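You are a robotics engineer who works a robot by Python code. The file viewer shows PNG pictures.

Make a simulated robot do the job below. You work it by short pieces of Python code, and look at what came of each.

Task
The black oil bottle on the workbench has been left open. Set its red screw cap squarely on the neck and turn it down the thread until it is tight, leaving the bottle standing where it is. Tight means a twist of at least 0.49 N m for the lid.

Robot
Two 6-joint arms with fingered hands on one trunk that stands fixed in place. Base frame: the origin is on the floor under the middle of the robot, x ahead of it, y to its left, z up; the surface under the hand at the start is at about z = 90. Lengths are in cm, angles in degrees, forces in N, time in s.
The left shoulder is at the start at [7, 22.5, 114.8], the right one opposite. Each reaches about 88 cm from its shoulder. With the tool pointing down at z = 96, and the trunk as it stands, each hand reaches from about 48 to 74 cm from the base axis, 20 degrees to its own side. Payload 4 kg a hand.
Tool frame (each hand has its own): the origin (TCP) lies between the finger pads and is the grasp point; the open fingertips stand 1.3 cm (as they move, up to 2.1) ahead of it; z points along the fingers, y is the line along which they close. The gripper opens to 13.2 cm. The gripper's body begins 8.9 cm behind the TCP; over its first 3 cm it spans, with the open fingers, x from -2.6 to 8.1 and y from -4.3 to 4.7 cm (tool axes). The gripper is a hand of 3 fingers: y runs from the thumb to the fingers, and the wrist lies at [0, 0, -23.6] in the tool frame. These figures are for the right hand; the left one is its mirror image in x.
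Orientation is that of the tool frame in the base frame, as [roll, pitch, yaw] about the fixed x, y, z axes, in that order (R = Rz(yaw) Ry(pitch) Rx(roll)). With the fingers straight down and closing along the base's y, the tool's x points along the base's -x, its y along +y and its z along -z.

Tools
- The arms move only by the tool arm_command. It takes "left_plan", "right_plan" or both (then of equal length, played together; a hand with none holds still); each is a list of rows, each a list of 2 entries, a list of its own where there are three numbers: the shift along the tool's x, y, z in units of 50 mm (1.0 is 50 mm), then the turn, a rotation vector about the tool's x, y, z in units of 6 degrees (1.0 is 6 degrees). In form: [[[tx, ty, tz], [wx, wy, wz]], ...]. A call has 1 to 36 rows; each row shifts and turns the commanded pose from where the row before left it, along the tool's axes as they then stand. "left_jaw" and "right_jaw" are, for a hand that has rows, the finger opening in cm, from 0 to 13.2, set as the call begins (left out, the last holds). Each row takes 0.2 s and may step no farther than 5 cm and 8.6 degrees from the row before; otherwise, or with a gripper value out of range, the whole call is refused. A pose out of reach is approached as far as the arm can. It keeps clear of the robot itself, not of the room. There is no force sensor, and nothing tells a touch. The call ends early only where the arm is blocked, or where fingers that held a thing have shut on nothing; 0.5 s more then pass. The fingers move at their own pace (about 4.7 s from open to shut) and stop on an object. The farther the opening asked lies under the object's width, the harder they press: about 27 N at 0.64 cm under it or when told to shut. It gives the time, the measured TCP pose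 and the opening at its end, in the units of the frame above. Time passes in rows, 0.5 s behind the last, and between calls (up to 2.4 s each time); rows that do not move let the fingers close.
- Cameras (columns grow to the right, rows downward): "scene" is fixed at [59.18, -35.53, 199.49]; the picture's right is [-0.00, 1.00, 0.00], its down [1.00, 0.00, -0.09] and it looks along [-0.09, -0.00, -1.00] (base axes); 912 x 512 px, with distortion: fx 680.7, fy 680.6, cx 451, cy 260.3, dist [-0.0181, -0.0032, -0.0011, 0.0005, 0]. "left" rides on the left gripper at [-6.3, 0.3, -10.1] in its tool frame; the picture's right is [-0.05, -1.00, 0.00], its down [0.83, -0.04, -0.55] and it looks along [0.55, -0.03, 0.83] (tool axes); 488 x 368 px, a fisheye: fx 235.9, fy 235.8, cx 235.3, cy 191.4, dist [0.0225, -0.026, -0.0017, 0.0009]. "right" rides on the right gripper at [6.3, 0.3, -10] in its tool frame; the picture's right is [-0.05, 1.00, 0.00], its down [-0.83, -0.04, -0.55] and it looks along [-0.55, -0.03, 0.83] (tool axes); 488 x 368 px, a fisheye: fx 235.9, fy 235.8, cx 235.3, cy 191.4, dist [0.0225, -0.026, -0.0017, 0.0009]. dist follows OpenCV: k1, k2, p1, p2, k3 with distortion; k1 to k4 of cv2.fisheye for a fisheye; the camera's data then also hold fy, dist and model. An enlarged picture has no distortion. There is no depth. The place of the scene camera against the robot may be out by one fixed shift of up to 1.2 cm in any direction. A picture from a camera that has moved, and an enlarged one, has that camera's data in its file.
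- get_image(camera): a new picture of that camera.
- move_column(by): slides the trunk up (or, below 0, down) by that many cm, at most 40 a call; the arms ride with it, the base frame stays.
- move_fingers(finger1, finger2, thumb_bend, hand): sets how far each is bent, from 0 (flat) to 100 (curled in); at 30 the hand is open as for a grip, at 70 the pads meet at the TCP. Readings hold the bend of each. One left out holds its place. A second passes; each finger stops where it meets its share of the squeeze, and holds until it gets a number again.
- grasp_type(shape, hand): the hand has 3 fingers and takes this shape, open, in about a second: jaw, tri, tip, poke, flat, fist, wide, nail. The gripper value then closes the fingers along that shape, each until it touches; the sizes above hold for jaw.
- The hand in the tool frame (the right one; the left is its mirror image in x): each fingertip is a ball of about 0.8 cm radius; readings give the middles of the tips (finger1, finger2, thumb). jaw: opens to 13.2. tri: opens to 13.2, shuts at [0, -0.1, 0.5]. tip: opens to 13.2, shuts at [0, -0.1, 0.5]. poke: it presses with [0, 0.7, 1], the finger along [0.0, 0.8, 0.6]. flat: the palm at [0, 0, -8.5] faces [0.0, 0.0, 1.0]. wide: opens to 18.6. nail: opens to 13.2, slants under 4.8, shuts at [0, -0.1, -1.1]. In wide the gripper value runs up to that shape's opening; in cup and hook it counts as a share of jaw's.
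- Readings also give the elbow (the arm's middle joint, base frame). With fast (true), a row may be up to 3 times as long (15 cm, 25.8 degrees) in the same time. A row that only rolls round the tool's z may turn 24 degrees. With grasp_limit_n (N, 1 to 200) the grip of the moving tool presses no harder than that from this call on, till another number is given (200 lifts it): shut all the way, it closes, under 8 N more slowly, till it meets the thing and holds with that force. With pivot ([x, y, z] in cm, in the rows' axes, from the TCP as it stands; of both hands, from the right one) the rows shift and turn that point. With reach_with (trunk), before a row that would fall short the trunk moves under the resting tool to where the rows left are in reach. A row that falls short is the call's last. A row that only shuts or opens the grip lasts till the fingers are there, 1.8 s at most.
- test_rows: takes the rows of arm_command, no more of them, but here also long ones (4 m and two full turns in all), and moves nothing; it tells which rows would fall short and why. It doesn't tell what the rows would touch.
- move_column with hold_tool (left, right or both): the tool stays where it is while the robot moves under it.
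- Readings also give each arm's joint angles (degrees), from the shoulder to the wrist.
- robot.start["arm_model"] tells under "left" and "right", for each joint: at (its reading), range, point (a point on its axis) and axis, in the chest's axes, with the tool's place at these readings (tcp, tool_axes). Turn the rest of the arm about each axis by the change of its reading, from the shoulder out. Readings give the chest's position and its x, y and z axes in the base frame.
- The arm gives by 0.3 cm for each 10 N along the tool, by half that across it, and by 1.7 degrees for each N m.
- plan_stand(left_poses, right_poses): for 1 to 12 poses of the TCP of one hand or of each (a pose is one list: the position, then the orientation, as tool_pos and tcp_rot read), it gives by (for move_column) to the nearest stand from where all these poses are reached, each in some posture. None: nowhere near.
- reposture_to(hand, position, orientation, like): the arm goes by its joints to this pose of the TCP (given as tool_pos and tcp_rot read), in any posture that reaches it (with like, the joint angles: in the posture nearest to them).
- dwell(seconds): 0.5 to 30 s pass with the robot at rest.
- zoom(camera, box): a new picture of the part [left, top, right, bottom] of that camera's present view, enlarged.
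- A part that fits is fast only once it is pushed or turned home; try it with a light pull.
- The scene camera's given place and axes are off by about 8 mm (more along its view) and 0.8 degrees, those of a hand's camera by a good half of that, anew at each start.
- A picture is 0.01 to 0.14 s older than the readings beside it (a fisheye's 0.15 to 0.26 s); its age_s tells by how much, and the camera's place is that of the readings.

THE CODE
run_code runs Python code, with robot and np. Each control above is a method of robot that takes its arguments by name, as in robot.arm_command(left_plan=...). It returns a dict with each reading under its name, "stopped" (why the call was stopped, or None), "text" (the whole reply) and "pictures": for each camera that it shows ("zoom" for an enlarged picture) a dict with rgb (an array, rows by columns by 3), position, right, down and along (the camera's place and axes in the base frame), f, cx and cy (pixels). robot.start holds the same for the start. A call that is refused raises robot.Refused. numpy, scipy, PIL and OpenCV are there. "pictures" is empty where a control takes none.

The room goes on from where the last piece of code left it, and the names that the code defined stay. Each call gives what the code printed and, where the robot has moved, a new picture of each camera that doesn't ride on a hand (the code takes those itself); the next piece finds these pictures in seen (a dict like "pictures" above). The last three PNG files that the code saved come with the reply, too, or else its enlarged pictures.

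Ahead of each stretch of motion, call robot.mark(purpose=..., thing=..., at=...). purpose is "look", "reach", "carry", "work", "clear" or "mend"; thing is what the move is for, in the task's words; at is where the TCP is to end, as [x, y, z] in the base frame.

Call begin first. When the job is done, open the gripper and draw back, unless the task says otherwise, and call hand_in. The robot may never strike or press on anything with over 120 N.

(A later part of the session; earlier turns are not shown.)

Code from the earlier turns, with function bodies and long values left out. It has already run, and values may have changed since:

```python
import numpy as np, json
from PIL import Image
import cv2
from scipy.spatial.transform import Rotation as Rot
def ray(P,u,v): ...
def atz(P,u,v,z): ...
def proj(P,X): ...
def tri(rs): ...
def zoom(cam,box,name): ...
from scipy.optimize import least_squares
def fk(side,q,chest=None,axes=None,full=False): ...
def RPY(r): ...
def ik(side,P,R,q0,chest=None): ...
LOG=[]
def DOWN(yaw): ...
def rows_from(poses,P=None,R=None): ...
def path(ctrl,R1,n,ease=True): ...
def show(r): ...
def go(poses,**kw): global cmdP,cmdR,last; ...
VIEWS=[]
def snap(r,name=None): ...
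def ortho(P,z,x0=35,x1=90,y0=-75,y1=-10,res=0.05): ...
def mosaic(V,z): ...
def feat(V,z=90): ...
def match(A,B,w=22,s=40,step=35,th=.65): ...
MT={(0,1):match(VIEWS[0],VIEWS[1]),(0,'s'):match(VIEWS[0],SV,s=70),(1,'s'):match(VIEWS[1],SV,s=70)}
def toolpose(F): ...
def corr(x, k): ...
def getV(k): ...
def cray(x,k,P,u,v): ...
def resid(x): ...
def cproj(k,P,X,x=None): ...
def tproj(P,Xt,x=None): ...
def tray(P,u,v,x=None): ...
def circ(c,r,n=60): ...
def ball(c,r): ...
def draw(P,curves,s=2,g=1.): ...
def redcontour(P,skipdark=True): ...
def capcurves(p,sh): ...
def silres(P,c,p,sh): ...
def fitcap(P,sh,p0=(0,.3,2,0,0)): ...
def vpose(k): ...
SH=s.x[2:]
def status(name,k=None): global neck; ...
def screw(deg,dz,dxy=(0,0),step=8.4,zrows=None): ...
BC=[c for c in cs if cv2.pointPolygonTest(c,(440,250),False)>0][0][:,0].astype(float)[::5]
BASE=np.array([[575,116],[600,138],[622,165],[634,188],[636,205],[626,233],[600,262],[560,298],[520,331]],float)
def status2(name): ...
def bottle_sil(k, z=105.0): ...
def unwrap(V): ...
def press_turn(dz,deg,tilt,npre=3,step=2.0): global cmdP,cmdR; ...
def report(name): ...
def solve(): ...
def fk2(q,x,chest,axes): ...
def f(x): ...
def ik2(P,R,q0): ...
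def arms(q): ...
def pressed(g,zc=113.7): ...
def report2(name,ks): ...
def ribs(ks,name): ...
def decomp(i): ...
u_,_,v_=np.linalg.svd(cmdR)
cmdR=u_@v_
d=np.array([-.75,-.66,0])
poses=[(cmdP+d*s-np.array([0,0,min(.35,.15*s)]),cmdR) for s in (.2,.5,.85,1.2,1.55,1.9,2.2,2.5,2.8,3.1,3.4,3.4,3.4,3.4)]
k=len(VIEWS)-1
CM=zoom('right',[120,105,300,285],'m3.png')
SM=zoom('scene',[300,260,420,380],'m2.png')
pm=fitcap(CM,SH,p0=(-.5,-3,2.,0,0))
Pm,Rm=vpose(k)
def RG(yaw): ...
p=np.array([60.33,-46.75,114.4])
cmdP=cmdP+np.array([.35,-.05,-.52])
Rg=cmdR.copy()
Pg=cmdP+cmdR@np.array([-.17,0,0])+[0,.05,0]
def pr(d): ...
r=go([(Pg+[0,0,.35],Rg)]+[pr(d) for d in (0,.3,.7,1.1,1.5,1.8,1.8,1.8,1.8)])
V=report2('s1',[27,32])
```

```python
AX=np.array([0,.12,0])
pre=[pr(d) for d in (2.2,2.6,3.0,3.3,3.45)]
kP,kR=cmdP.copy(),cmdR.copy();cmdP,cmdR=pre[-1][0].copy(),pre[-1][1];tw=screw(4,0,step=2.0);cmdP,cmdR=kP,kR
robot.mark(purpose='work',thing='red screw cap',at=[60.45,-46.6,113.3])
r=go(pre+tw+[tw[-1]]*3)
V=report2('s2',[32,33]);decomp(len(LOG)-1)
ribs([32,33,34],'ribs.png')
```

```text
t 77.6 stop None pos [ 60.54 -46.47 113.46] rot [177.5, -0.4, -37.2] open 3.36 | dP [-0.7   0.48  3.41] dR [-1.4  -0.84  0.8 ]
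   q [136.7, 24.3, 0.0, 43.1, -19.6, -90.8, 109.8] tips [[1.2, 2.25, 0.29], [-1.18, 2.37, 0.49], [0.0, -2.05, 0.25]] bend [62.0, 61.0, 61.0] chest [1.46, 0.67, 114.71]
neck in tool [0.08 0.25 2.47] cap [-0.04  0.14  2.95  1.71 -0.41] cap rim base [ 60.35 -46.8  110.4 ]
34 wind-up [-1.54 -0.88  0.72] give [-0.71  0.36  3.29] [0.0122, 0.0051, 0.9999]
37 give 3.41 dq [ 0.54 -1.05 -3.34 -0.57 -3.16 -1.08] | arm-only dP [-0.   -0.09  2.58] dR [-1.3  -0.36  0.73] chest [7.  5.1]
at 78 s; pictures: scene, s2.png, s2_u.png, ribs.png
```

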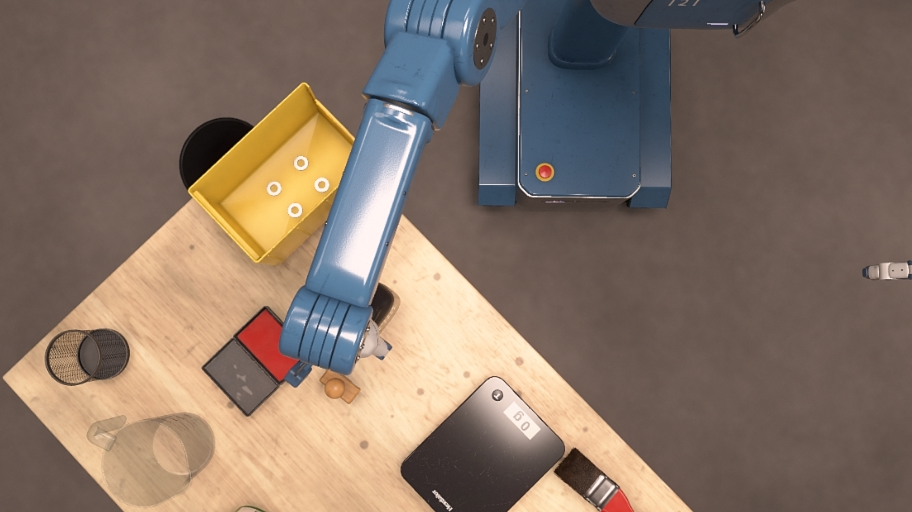

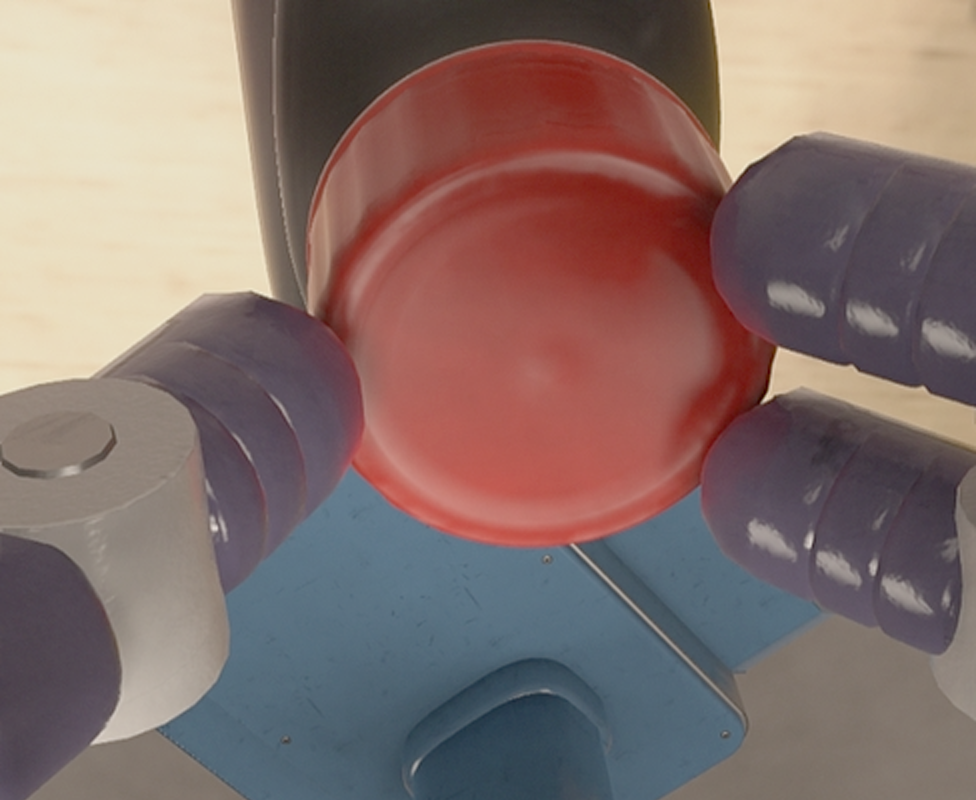

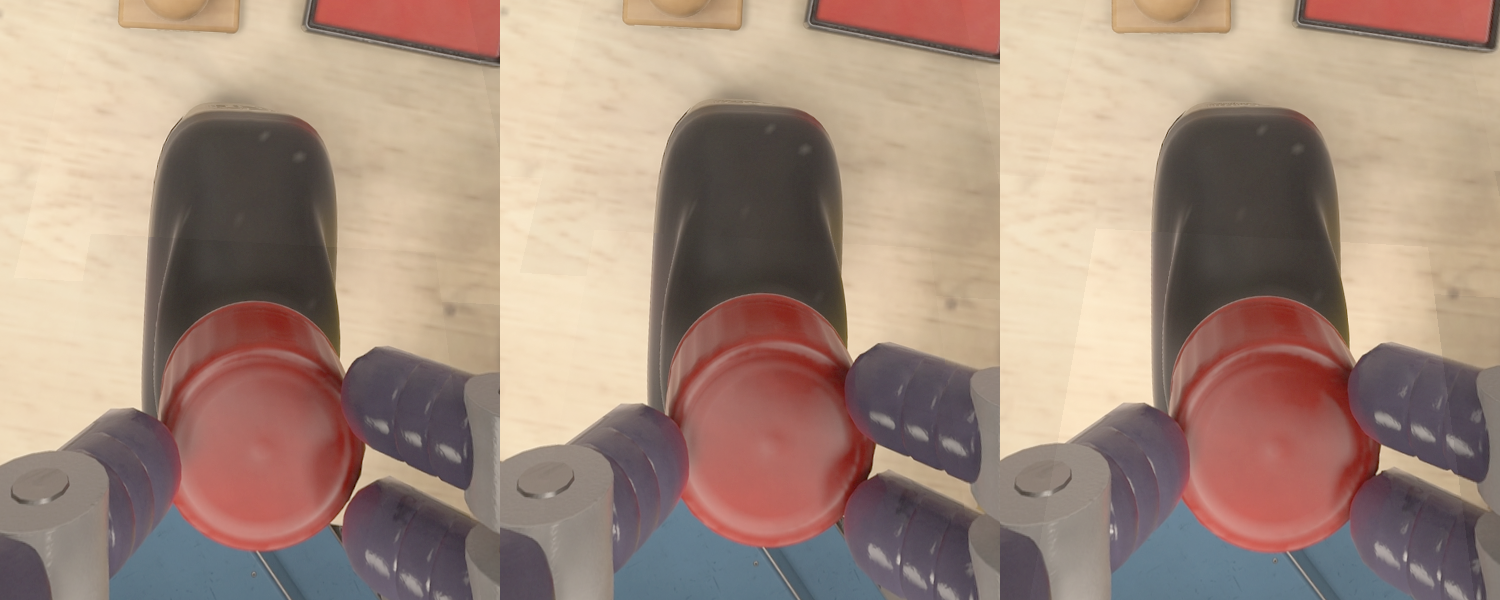

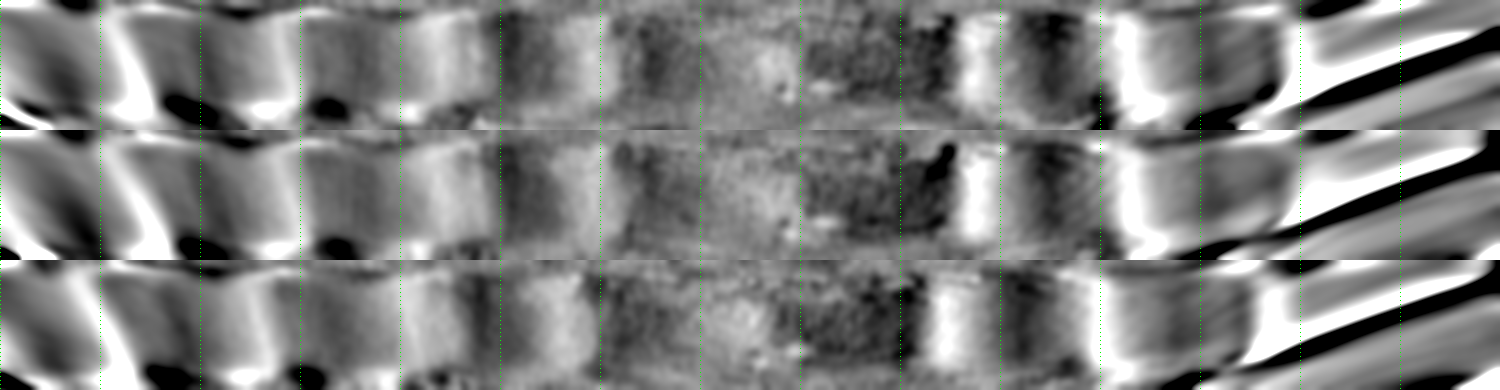

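```python
tw=screw(5,0,step=1.7)
robot.mark(purpose='work',thing='red screw cap',at=[60.5,-46.5,113.4])
r=go(tw+[tw[-1]]*3)
V=report2('s3',[33,34]);decomp(len(LOG)-1)
ribs([33,34,35],'ribs.png')
def byaw(S):
    # bottle turn from its start, from the dark outline in the scene picture
    g=S['rgb'].astype(float).mean(2);e=cv2.Canny(((g<85)*255).astype(np.uint8),50,100);D=cv2.distanceTransform(255-e,cv2.DIST_L2,5)
    from scipy.ndimage import map_coordinates
    c0=BC.mean(0);pts=BC[(BC[:,0]-c0[0])*.76-(BC[:,1]-c0[1])*.65>110]
    def f(x):
        a=np.radians(x[0]);q=(pts-c0)@np.array([[np.cos(a),np.sin(a)],[-np.sin(a),np.cos(a)]])+c0+x[1:]
        return np.r_[map_coordinates(D,q.T[::-1],order=1),x[1:]*.1]
    return min((least_squares(f,[a,3,0],loss='cauchy') for a in range(-25,60,4)),key=lambda s:s.cost).x
for k in (27,32,33,34,35): print(k,byaw(VIEWS[k]['S']))
```

```text
t 79.3 stop None pos [ 61.   -46.92 110.3 ] rot [177.5, 0.9, -43.1] open 2.76 | dP [-0.24  0.04  0.25] dR [-0.4   0.31 -0.1 ]
   q [136.5, 25.3, 0.0, 46.6, -19.5, -88.0, 116.1] tips [[1.27, 2.03, 0.4], [-1.25, 2.45, 0.58], [-0.03, -2.19, 0.42]] bend [63.0, 60.0, 62.0] chest [2.2, -0.06, 114.74]
neck in tool [-0.53  0.38 -0.51] cap [-0.63  0.21 -0.08  1.99 -0.8 ] cap rim base [ 60.43 -46.75 110.44]
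35 wind-up [-0.32  0.19 -0.08] give [-0.22 -0.07  0.29] [0.0187, -0.0001, 0.9998]
38 give 0.25 dq [ 0.37 -0.04  0.22 -0.48 -0.34  0.23] | arm-only dP [-0.22 -0.06  0.25] dR [-0.33  0.28 -0.11] chest [ 0.5 -0.1]
27 [-9.83 -0.6  -5.1 ]
32 [-9.79  3.59 -1.41]
33 [-10.92   5.16  -0.04]
34 [-9.94  3.91 -1.07]
35 [-8.93  4.02 -0.1 ]
at 79 s; pictures: scene, s3.png, s3_u.png, ribs.png
```

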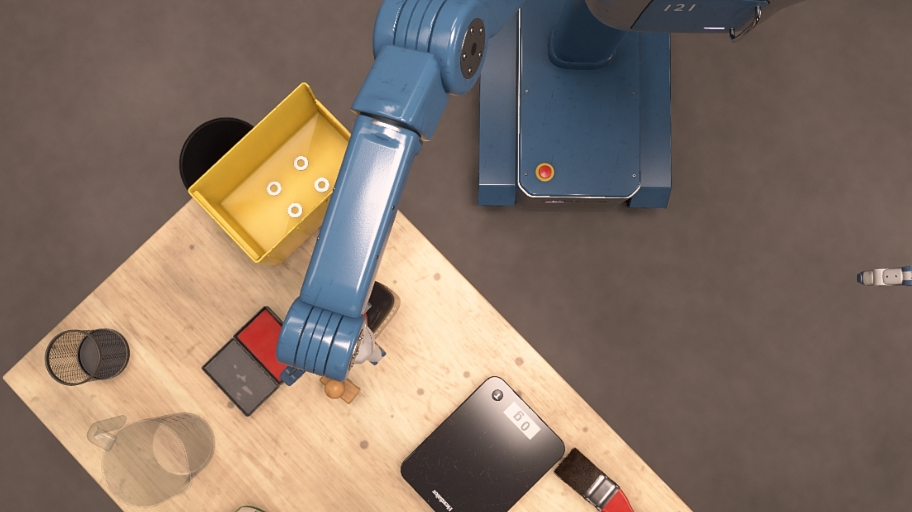

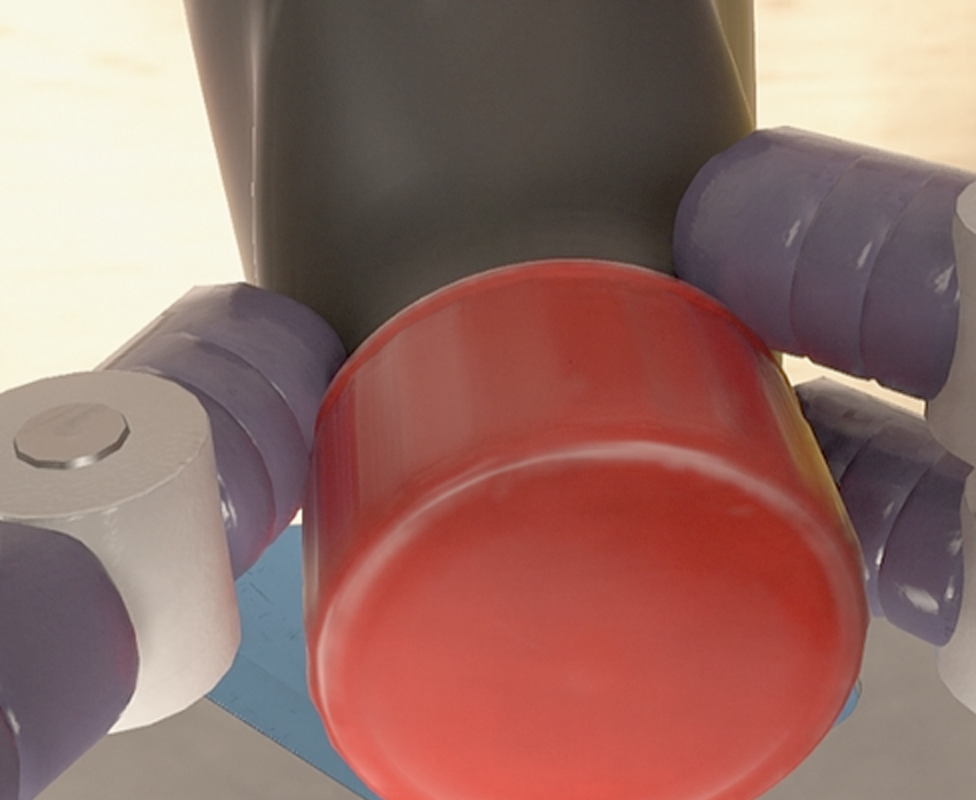

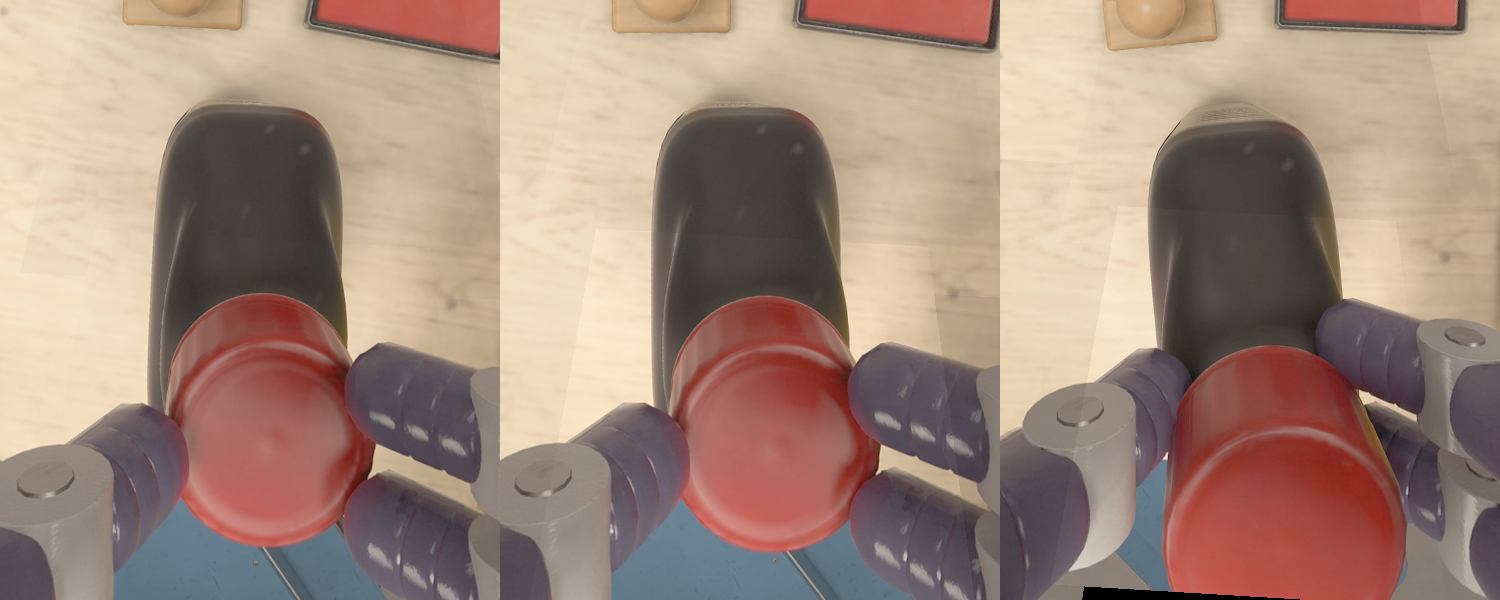

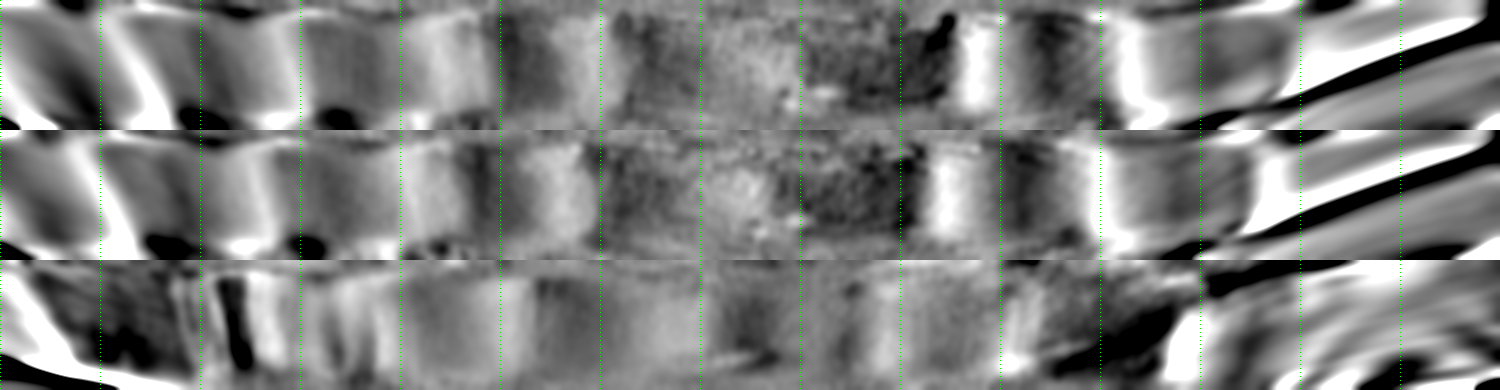

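```python
robot.mark(purpose='mend',thing='red screw cap',at=[60.4,-46.65,114.2])
r=go([(cmdP.copy(),cmdR)],right_jaw=4.3)
assert r['right_opening']>4.0 and r['stopped'] is None
Rg=RG(-43);p=np.array([60.53,-46.68,114.25])
r=go(path([[60.6,-46.7,111.0],[60.53,-46.68,112.5],p],Rg,4))
r=go([(p,Rg)]*8,right_jaw=2.25)
V=report2('g7',[33,35]);print(len(VIEWS)-1)
ribs([32,33,34,36],'ribs.png')
```

```text
t 80.3 stop None pos [ 61.12 -46.94 110.24] rot [177.7, 0.9, -43.1] open 4.38 | dP [-0.12  0.02  0.19] dR [-0.26  0.17 -0.1 ]
   q [136.5, 25.3, 0.0, 46.7, -19.4, -87.9, 116.2] tips [[1.11, 2.86, 0.56], [-1.1, 3.1, 0.5], [0.04, -3.09, 0.36]] bend [57.0, 56.0, 57.0] chest [2.24, -0.05, 114.74]
t 82.2 stop None pos [ 60.48 -46.54 114.31] rot [177.7, 0.3, -43.0] open 4.31 | dP [-0.05  0.14  0.06] dR [0.04 0.52 0.  ]
   q [138.9, 24.2, 0.0, 43.8, -19.7, -92.6, 115.8] tips [[1.11, 2.86, 0.56], [-1.2, 2.95, 0.55], [0.04, -3.09, 0.36]] bend [57.0, 57.0, 57.0] chest [2.25, -0.05, 114.74]
t 84.6 stop None pos [ 60.48 -46.54 114.32] rot [177.7, 0.2, -43.0] open 2.23 | dP [-0.05  0.14  0.07] dR [-0.03  0.45  0.  ]
   q [139.0, 24.2, 0.0, 43.8, -19.7, -92.6, 115.8] tips [[1.19, 1.92, 0.45], [-1.16, 1.78, 0.54], [-0.03, -2.0, 0.41]] bend [63.0, 63.0, 64.0] chest [2.25, -0.05, 114.74]
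neck in tool [0.13 0.01 3.53] cap [ 0.03 -0.13  4.04  1.96  1.26] cap rim base [ 60.4  -46.78 110.34]
36 wind-up [-0.02  0.38 -0.08] give [-0.13 -0.07  0.14] [0.0192, 0.0, 0.9998]
36
at 85 s; pictures: scene, g7.png, g7_u.png, ribs.png
```

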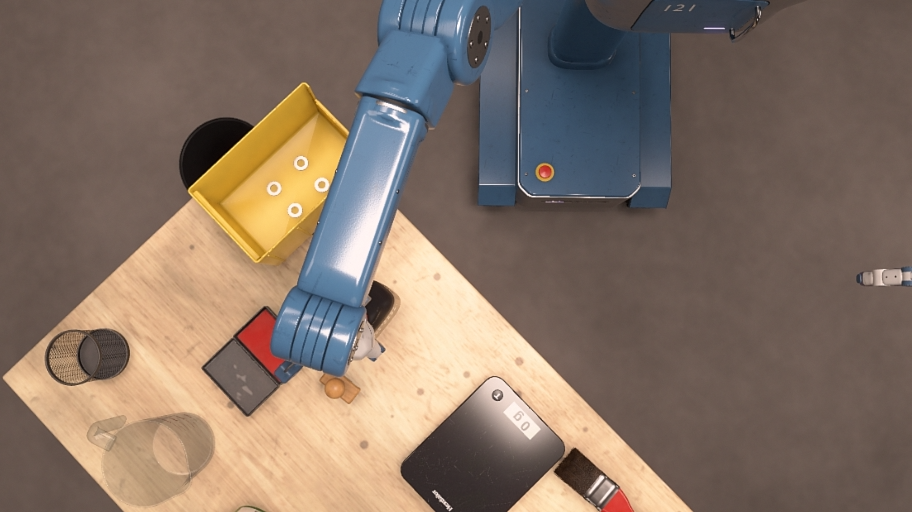

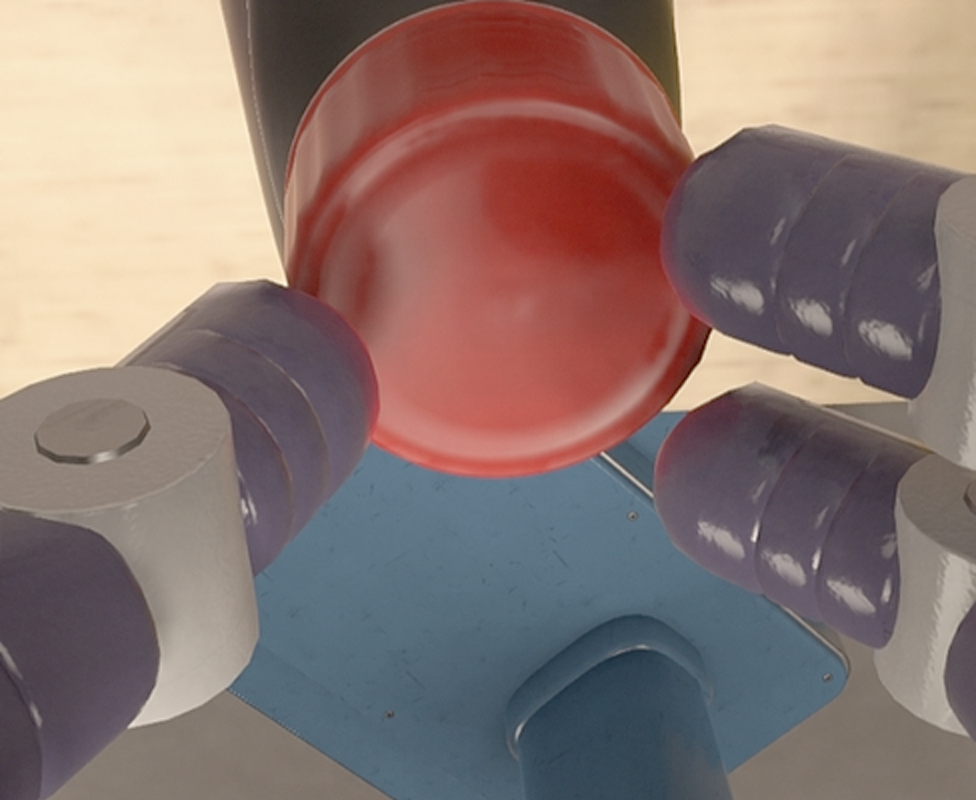

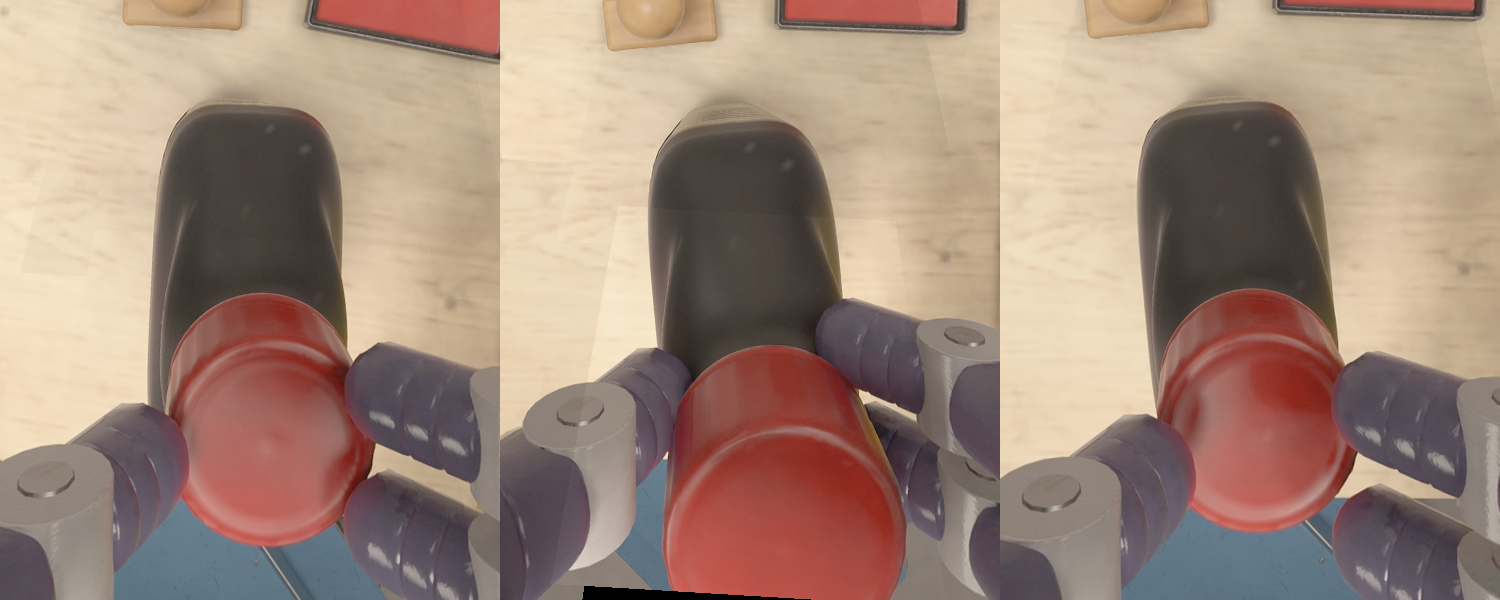

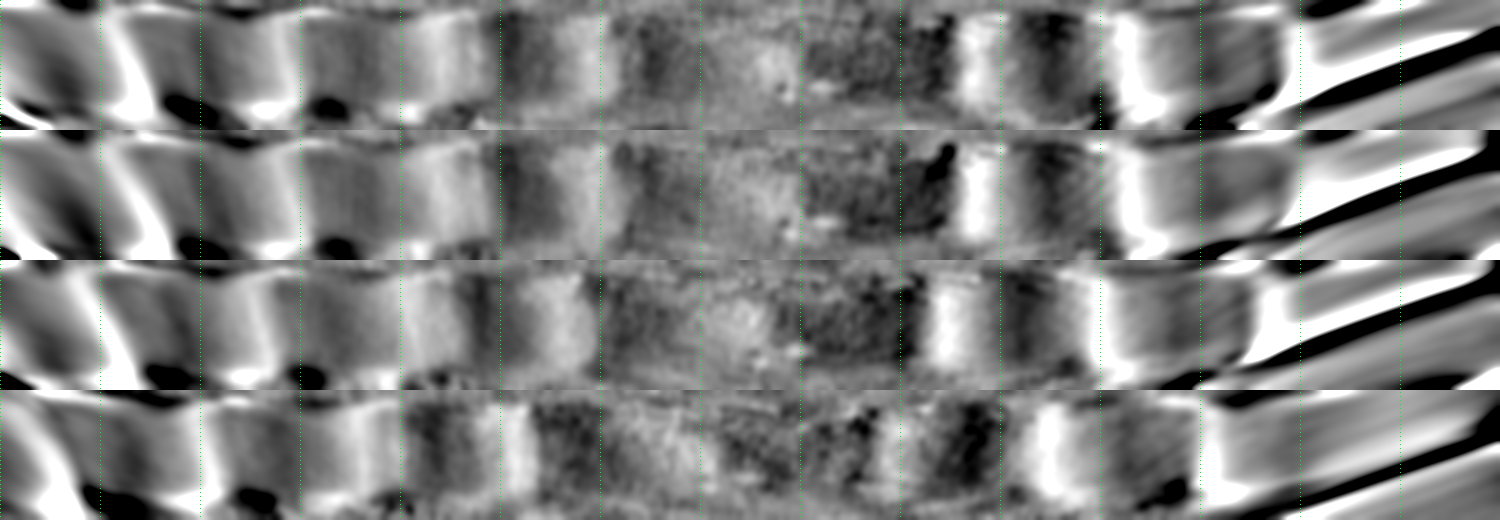

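```python
Pg=cmdP.copy();Pg[2]=113.7
def pr(d): return (Pg+d*np.array([.19,-.09,-1.]),Rot.from_rotvec(np.radians([.26*d,.3*d,0])).as_matrix()@Rg)
AX=np.array([0,.05,0])
pre=[pr(d) for d in (-.2,.1,.5,1.,1.6,2.2,2.7,3.1,3.35)]
kP,kR=cmdP.copy(),cmdR.copy();cmdP,cmdR=pre[-1][0].copy(),pre[-1][1];tw=screw(3,0,step=1.5);cmdP,cmdR=kP,kR
robot.mark(purpose='work',thing='red screw cap',at=[60.45,-46.6,113.6])
r=go(pre+tw+[tw[-1]]*3)
V=report2('u1',[34,36]);decomp(len(LOG)-1)
ribs([36,37],'ribs.png')
```

```text
t 87.6 stop None pos [ 60.7  -46.32 113.56] rot [178.2, 0.0, -45.7] open 2.73 | dP [-0.47  0.66  3.21] dR [-0.61 -0.98  0.3 ]
   q [136.2, 24.5, 0.0, 41.6, -18.4, -91.9, 117.6] tips [[1.14, 0.52, -0.08], [-1.17, 2.52, 0.31], [0.03, -1.26, -0.12]] bend [73.0, 60.0, 63.0] chest [1.55, 0.57, 114.86]
neck in tool [0.13 0.43 2.69] cap [0.09 0.46 3.18 3.14 1.49] cap rim base [ 60.34 -46.93 110.34]
37 wind-up [-0.65 -1.02  0.36] give [-0.49  0.5   3.16] [0.0133, 0.0056, 0.9999]
42 give 3.21 dq [ 0.24 -0.8  -3.95  0.44 -3.35 -1.02] | arm-only dP [0.11 0.03 2.54] dR [-0.28 -0.76  0.31] chest [5.9 5.6]
at 88 s; pictures: scene, u1.png, u1_u.png, ribs.png
```

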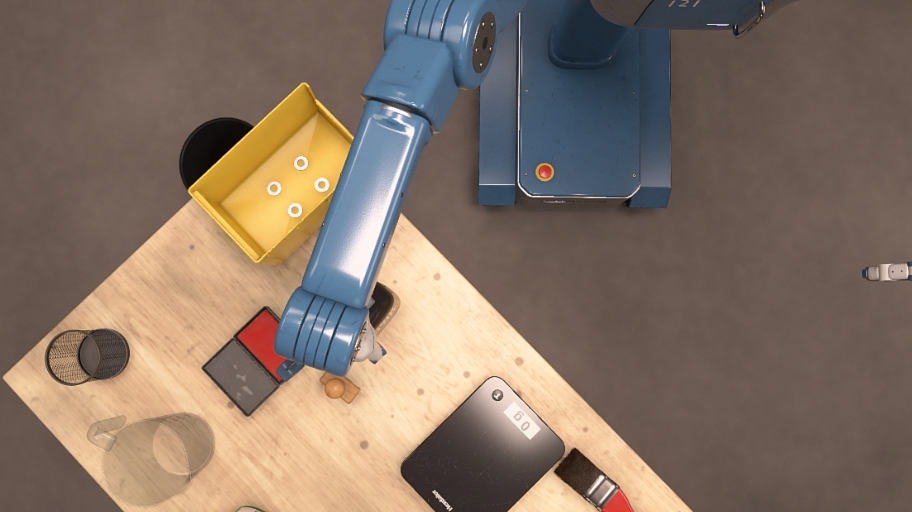

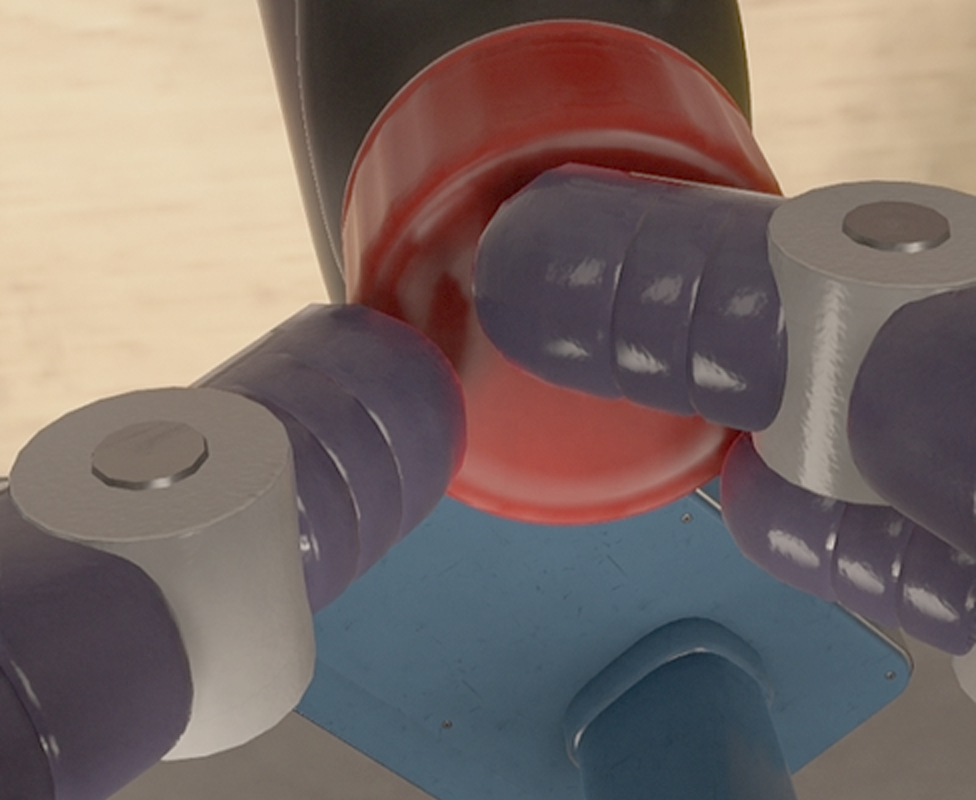

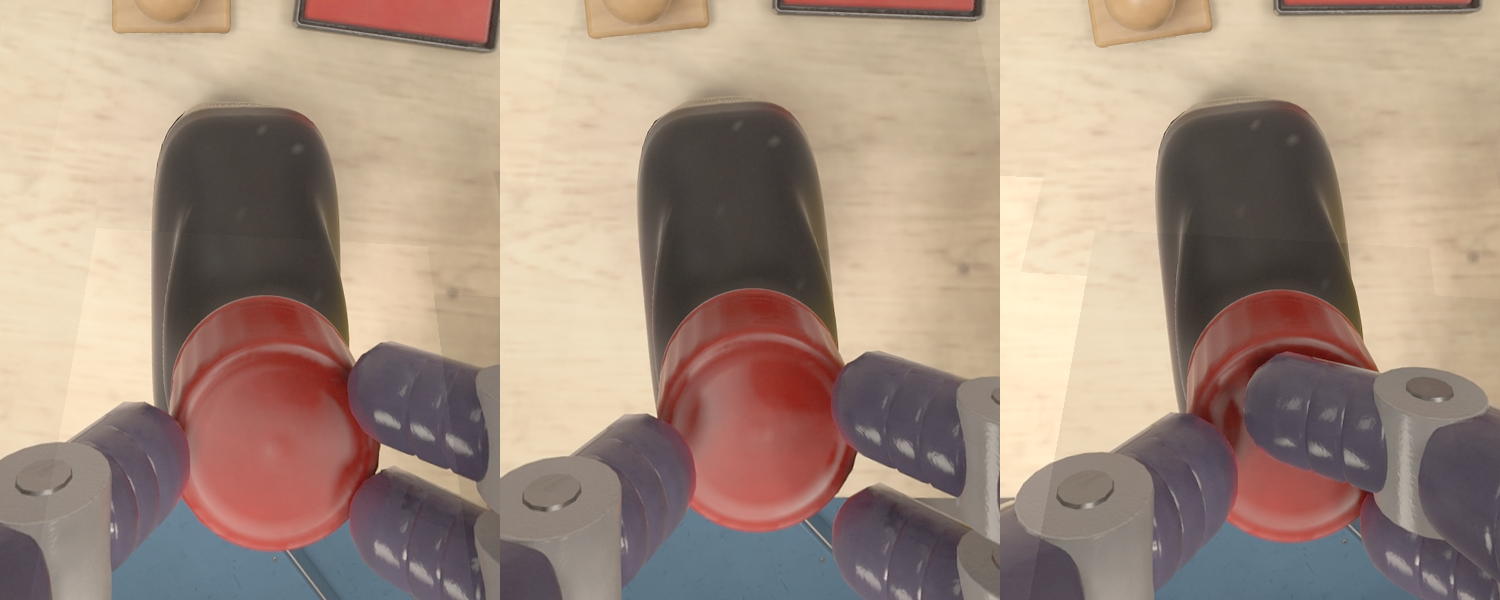

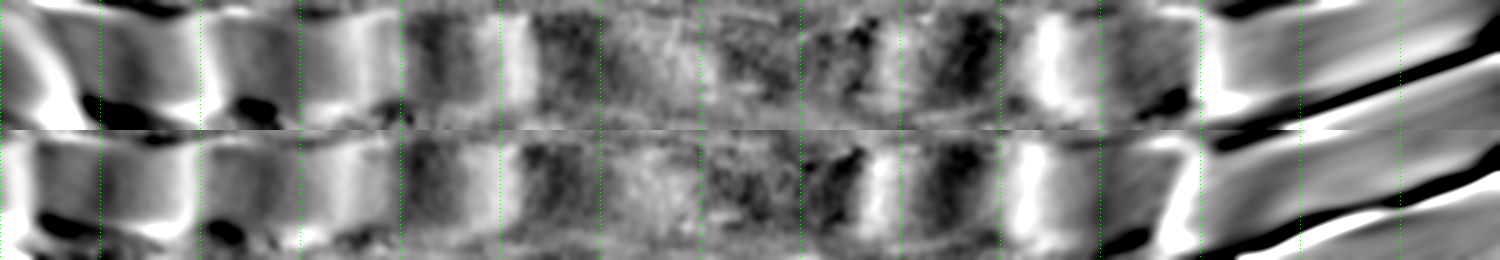

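```python
robot.mark(purpose='mend',thing='red screw cap',at=[60.45,-46.65,114.1])
def RG(yaw,t=-4): return Rot.from_rotvec(np.radians([-.05,-.25,0])).as_matrix()@DOWN(yaw)@Rot.from_euler('x',t,degrees=True).as_matrix()
r=go(path([[60.53,-46.68,114.2]],Rg,5,ease=False))
assert r['stopped'] is None
Rg=RG(-43);p=np.array([60.56,-46.66,114.15])
r=go(path([p],Rg,2)+[(p,Rg)]*5,right_jaw=2.85)
V=report2('g8',[36,37]);print(len(VIEWS)-1)
ribs([36,37,38],'ribs.png')
```

```text
t 89.6 stop None pos [ 60.28 -46.62 114.44] rot [177.8, 0.0, -43.1] open 2.21 | dP [-0.25  0.06  0.24] dR [-0.1   0.24 -0.1 ]
   q [139.6, 24.3, 0.0, 45.1, -20.0, -91.8, 116.2] tips [[1.19, 1.91, 0.52], [-1.22, 1.93, 0.57], [0.03, -1.89, 0.41]] bend [63.0, 63.0, 63.0] chest [2.11, -0.04, 114.72]
t 91.0 stop None pos [ 60.4  -46.53 114.12] rot [175.9, -0.1, -43.2] open 2.76 | dP [-0.16  0.13 -0.03] dR [-0.09  0.25 -0.2 ]
   q [138.6, 23.5, 0.0, 44.2, -20.8, -92.6, 116.4] tips [[1.25, 2.18, 0.43], [-1.16, 2.19, 0.49], [0.07, -2.3, 0.42]] bend [62.0, 62.0, 61.0] chest [2.12, -0.05, 114.72]
neck in tool [ 0.19 -0.05  3.33] cap [ 0.08 -0.09  3.82  3.82 -0.14] cap rim base [ 60.32 -46.85 110.31]
38 wind-up [-0.11  0.16 -0.03] give [-0.18  0.   -0.02] [0.0191, 0.0, 0.9998]
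38
at 91 s; pictures: scene, g8.png, g8_u.png, ribs.png
```

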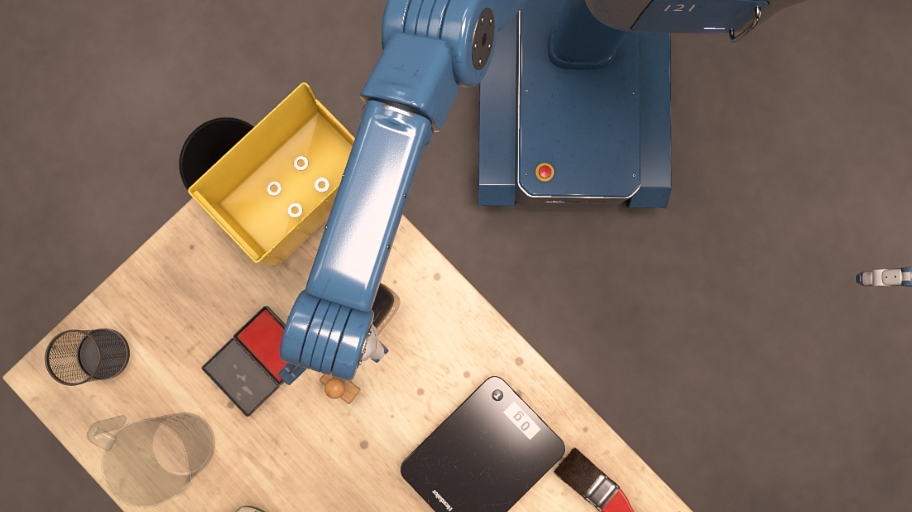

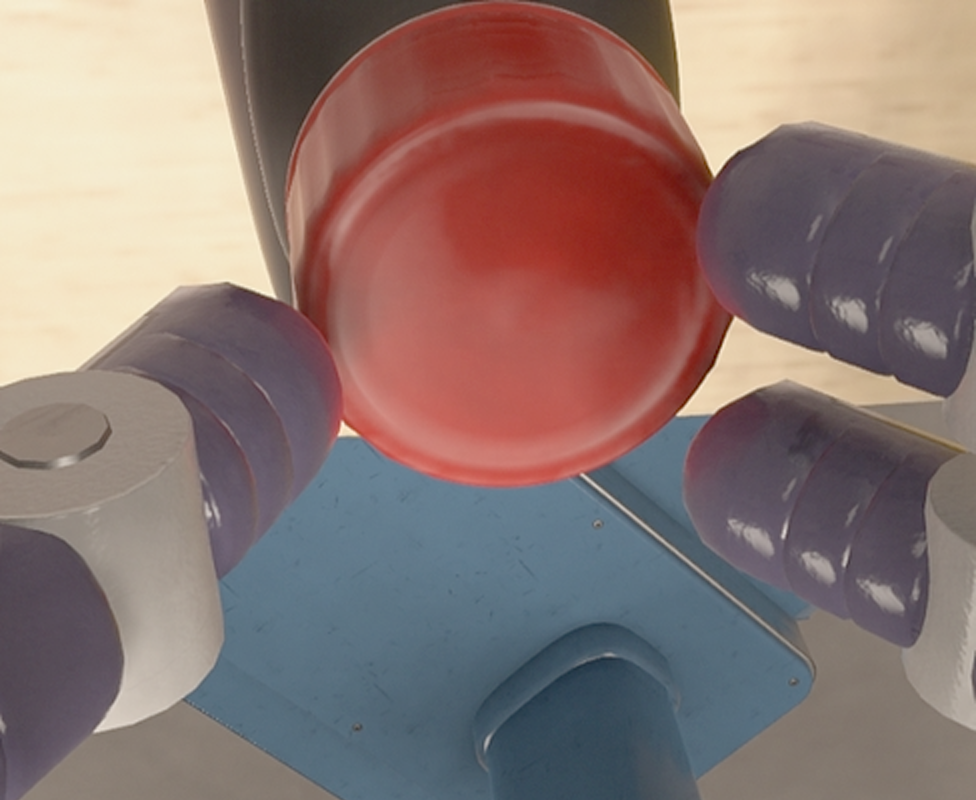

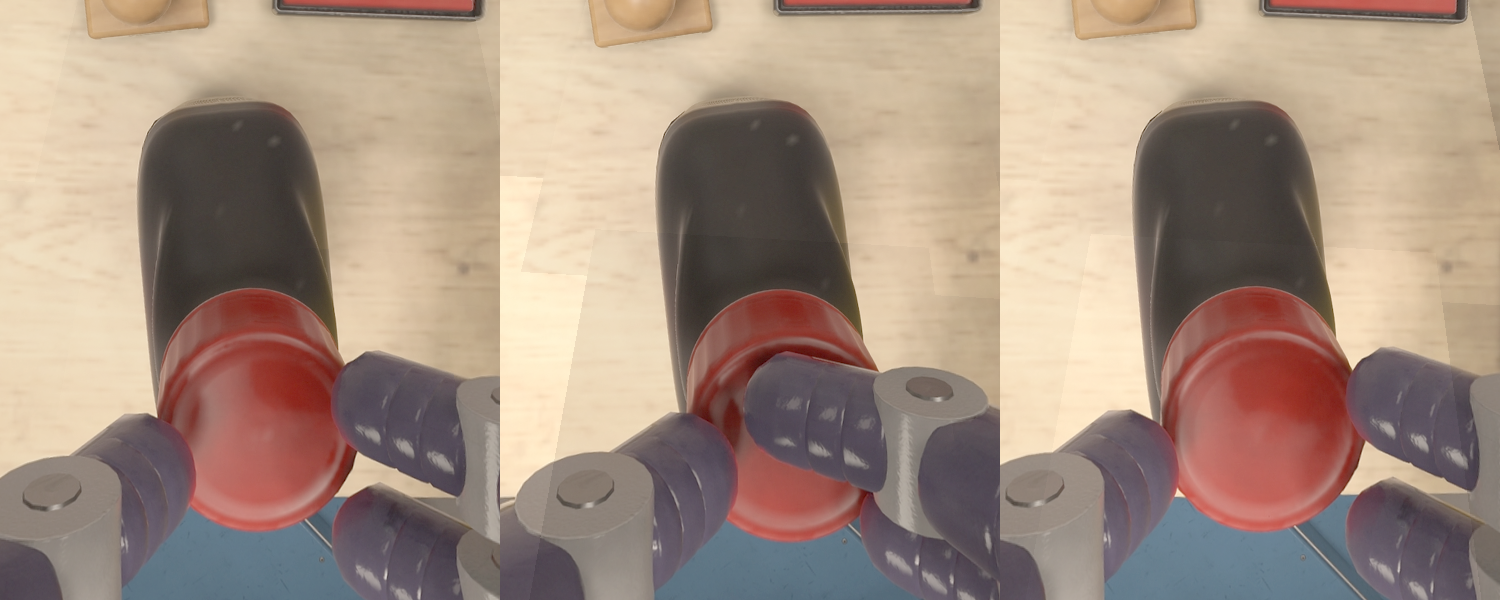

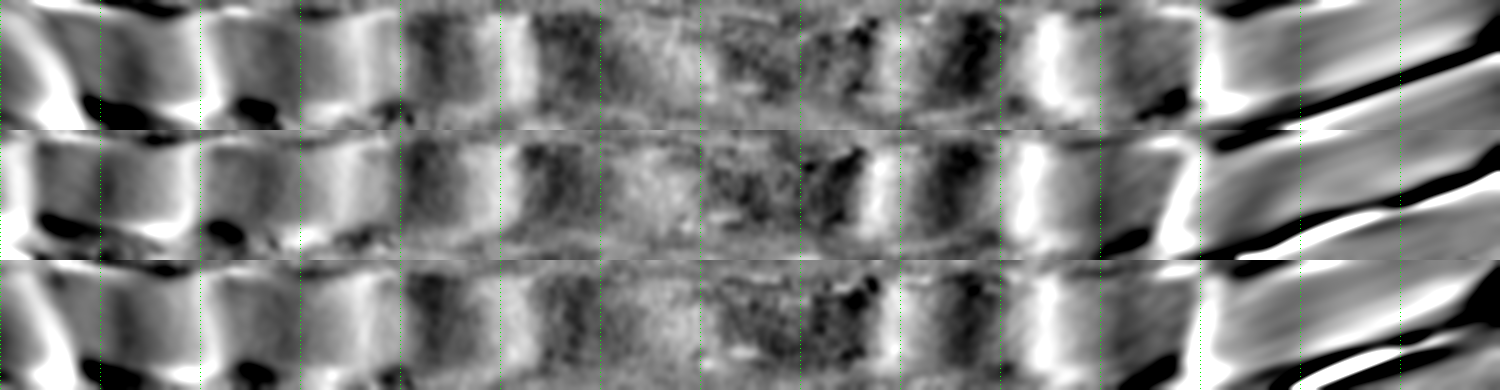

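```python
Pg=cmdP+cmdR@np.array([.06,.08,0]);Pg[2]=113.4
def pr(d): return (Pg+d*np.array([.17,-.12,-1.]),Rot.from_rotvec(np.radians([.3*d,.3*d,0])).as_matrix()@Rg)
robot.mark(purpose='work',thing='red screw cap',at=[60.4,-46.6,113.2])
r=go([pr(d) for d in (-.4,-.1,.2,.6,1.0,1.35,1.6)])
r=go([pr(1.6)]*5,right_jaw=1.5)
V=report2('v1',[33,38]);decomp(len(LOG)-1)
```

```text
t 92.9 stop None pos [ 60.74 -46.63 112.06] rot [175.6, 0.6, -43.0] open 3.14 | dP [-0.08  0.32  0.26] dR [-0.31  0.48  0.01]
   q [136.6, 24.1, 0.0, 44.6, -20.5, -90.9, 116.1] tips [[1.24, 2.33, 0.54], [-1.21, 2.46, 0.53], [0.0, -2.48, 0.45]] bend [61.0, 60.0, 61.0] chest [2.1, 0.11, 114.67]
t 94.4 stop None pos [ 60.57 -46.72 112.05] rot [175.7, 0.6, -43.0] open 3.13 | dP [-0.25  0.23  0.25] dR [-0.24  0.41  0.  ]
   q [136.9, 24.2, 0.0, 45.1, -20.6, -90.7, 116.2] tips [[1.24, 2.33, 0.54], [-1.25, 2.45, 0.45], [0.03, -2.36, 0.37]] bend [61.0, 60.0, 61.0] chest [2.12, 0.02, 114.72]
neck in tool [-0.14  0.09  1.14] cap [-0.26  0.02  1.59  3.81 -2.47] cap rim base [ 60.33 -46.82 110.38]
39 wind-up [-0.16  0.3   0.05] give [-0.2   0.04  0.17] [0.0185, 0.0002, 0.9998]
46 give 0.25 dq [ 0.07 -0.12  0.17 -0.23 -0.39  0.11] | arm-only dP [-0.19  0.07  0.03] dR [-0.15  0.51  0.01] chest [0.7 0.2]
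at 94 s; pictures: scene, v1_s.png, v1.png, v1_u.png
```

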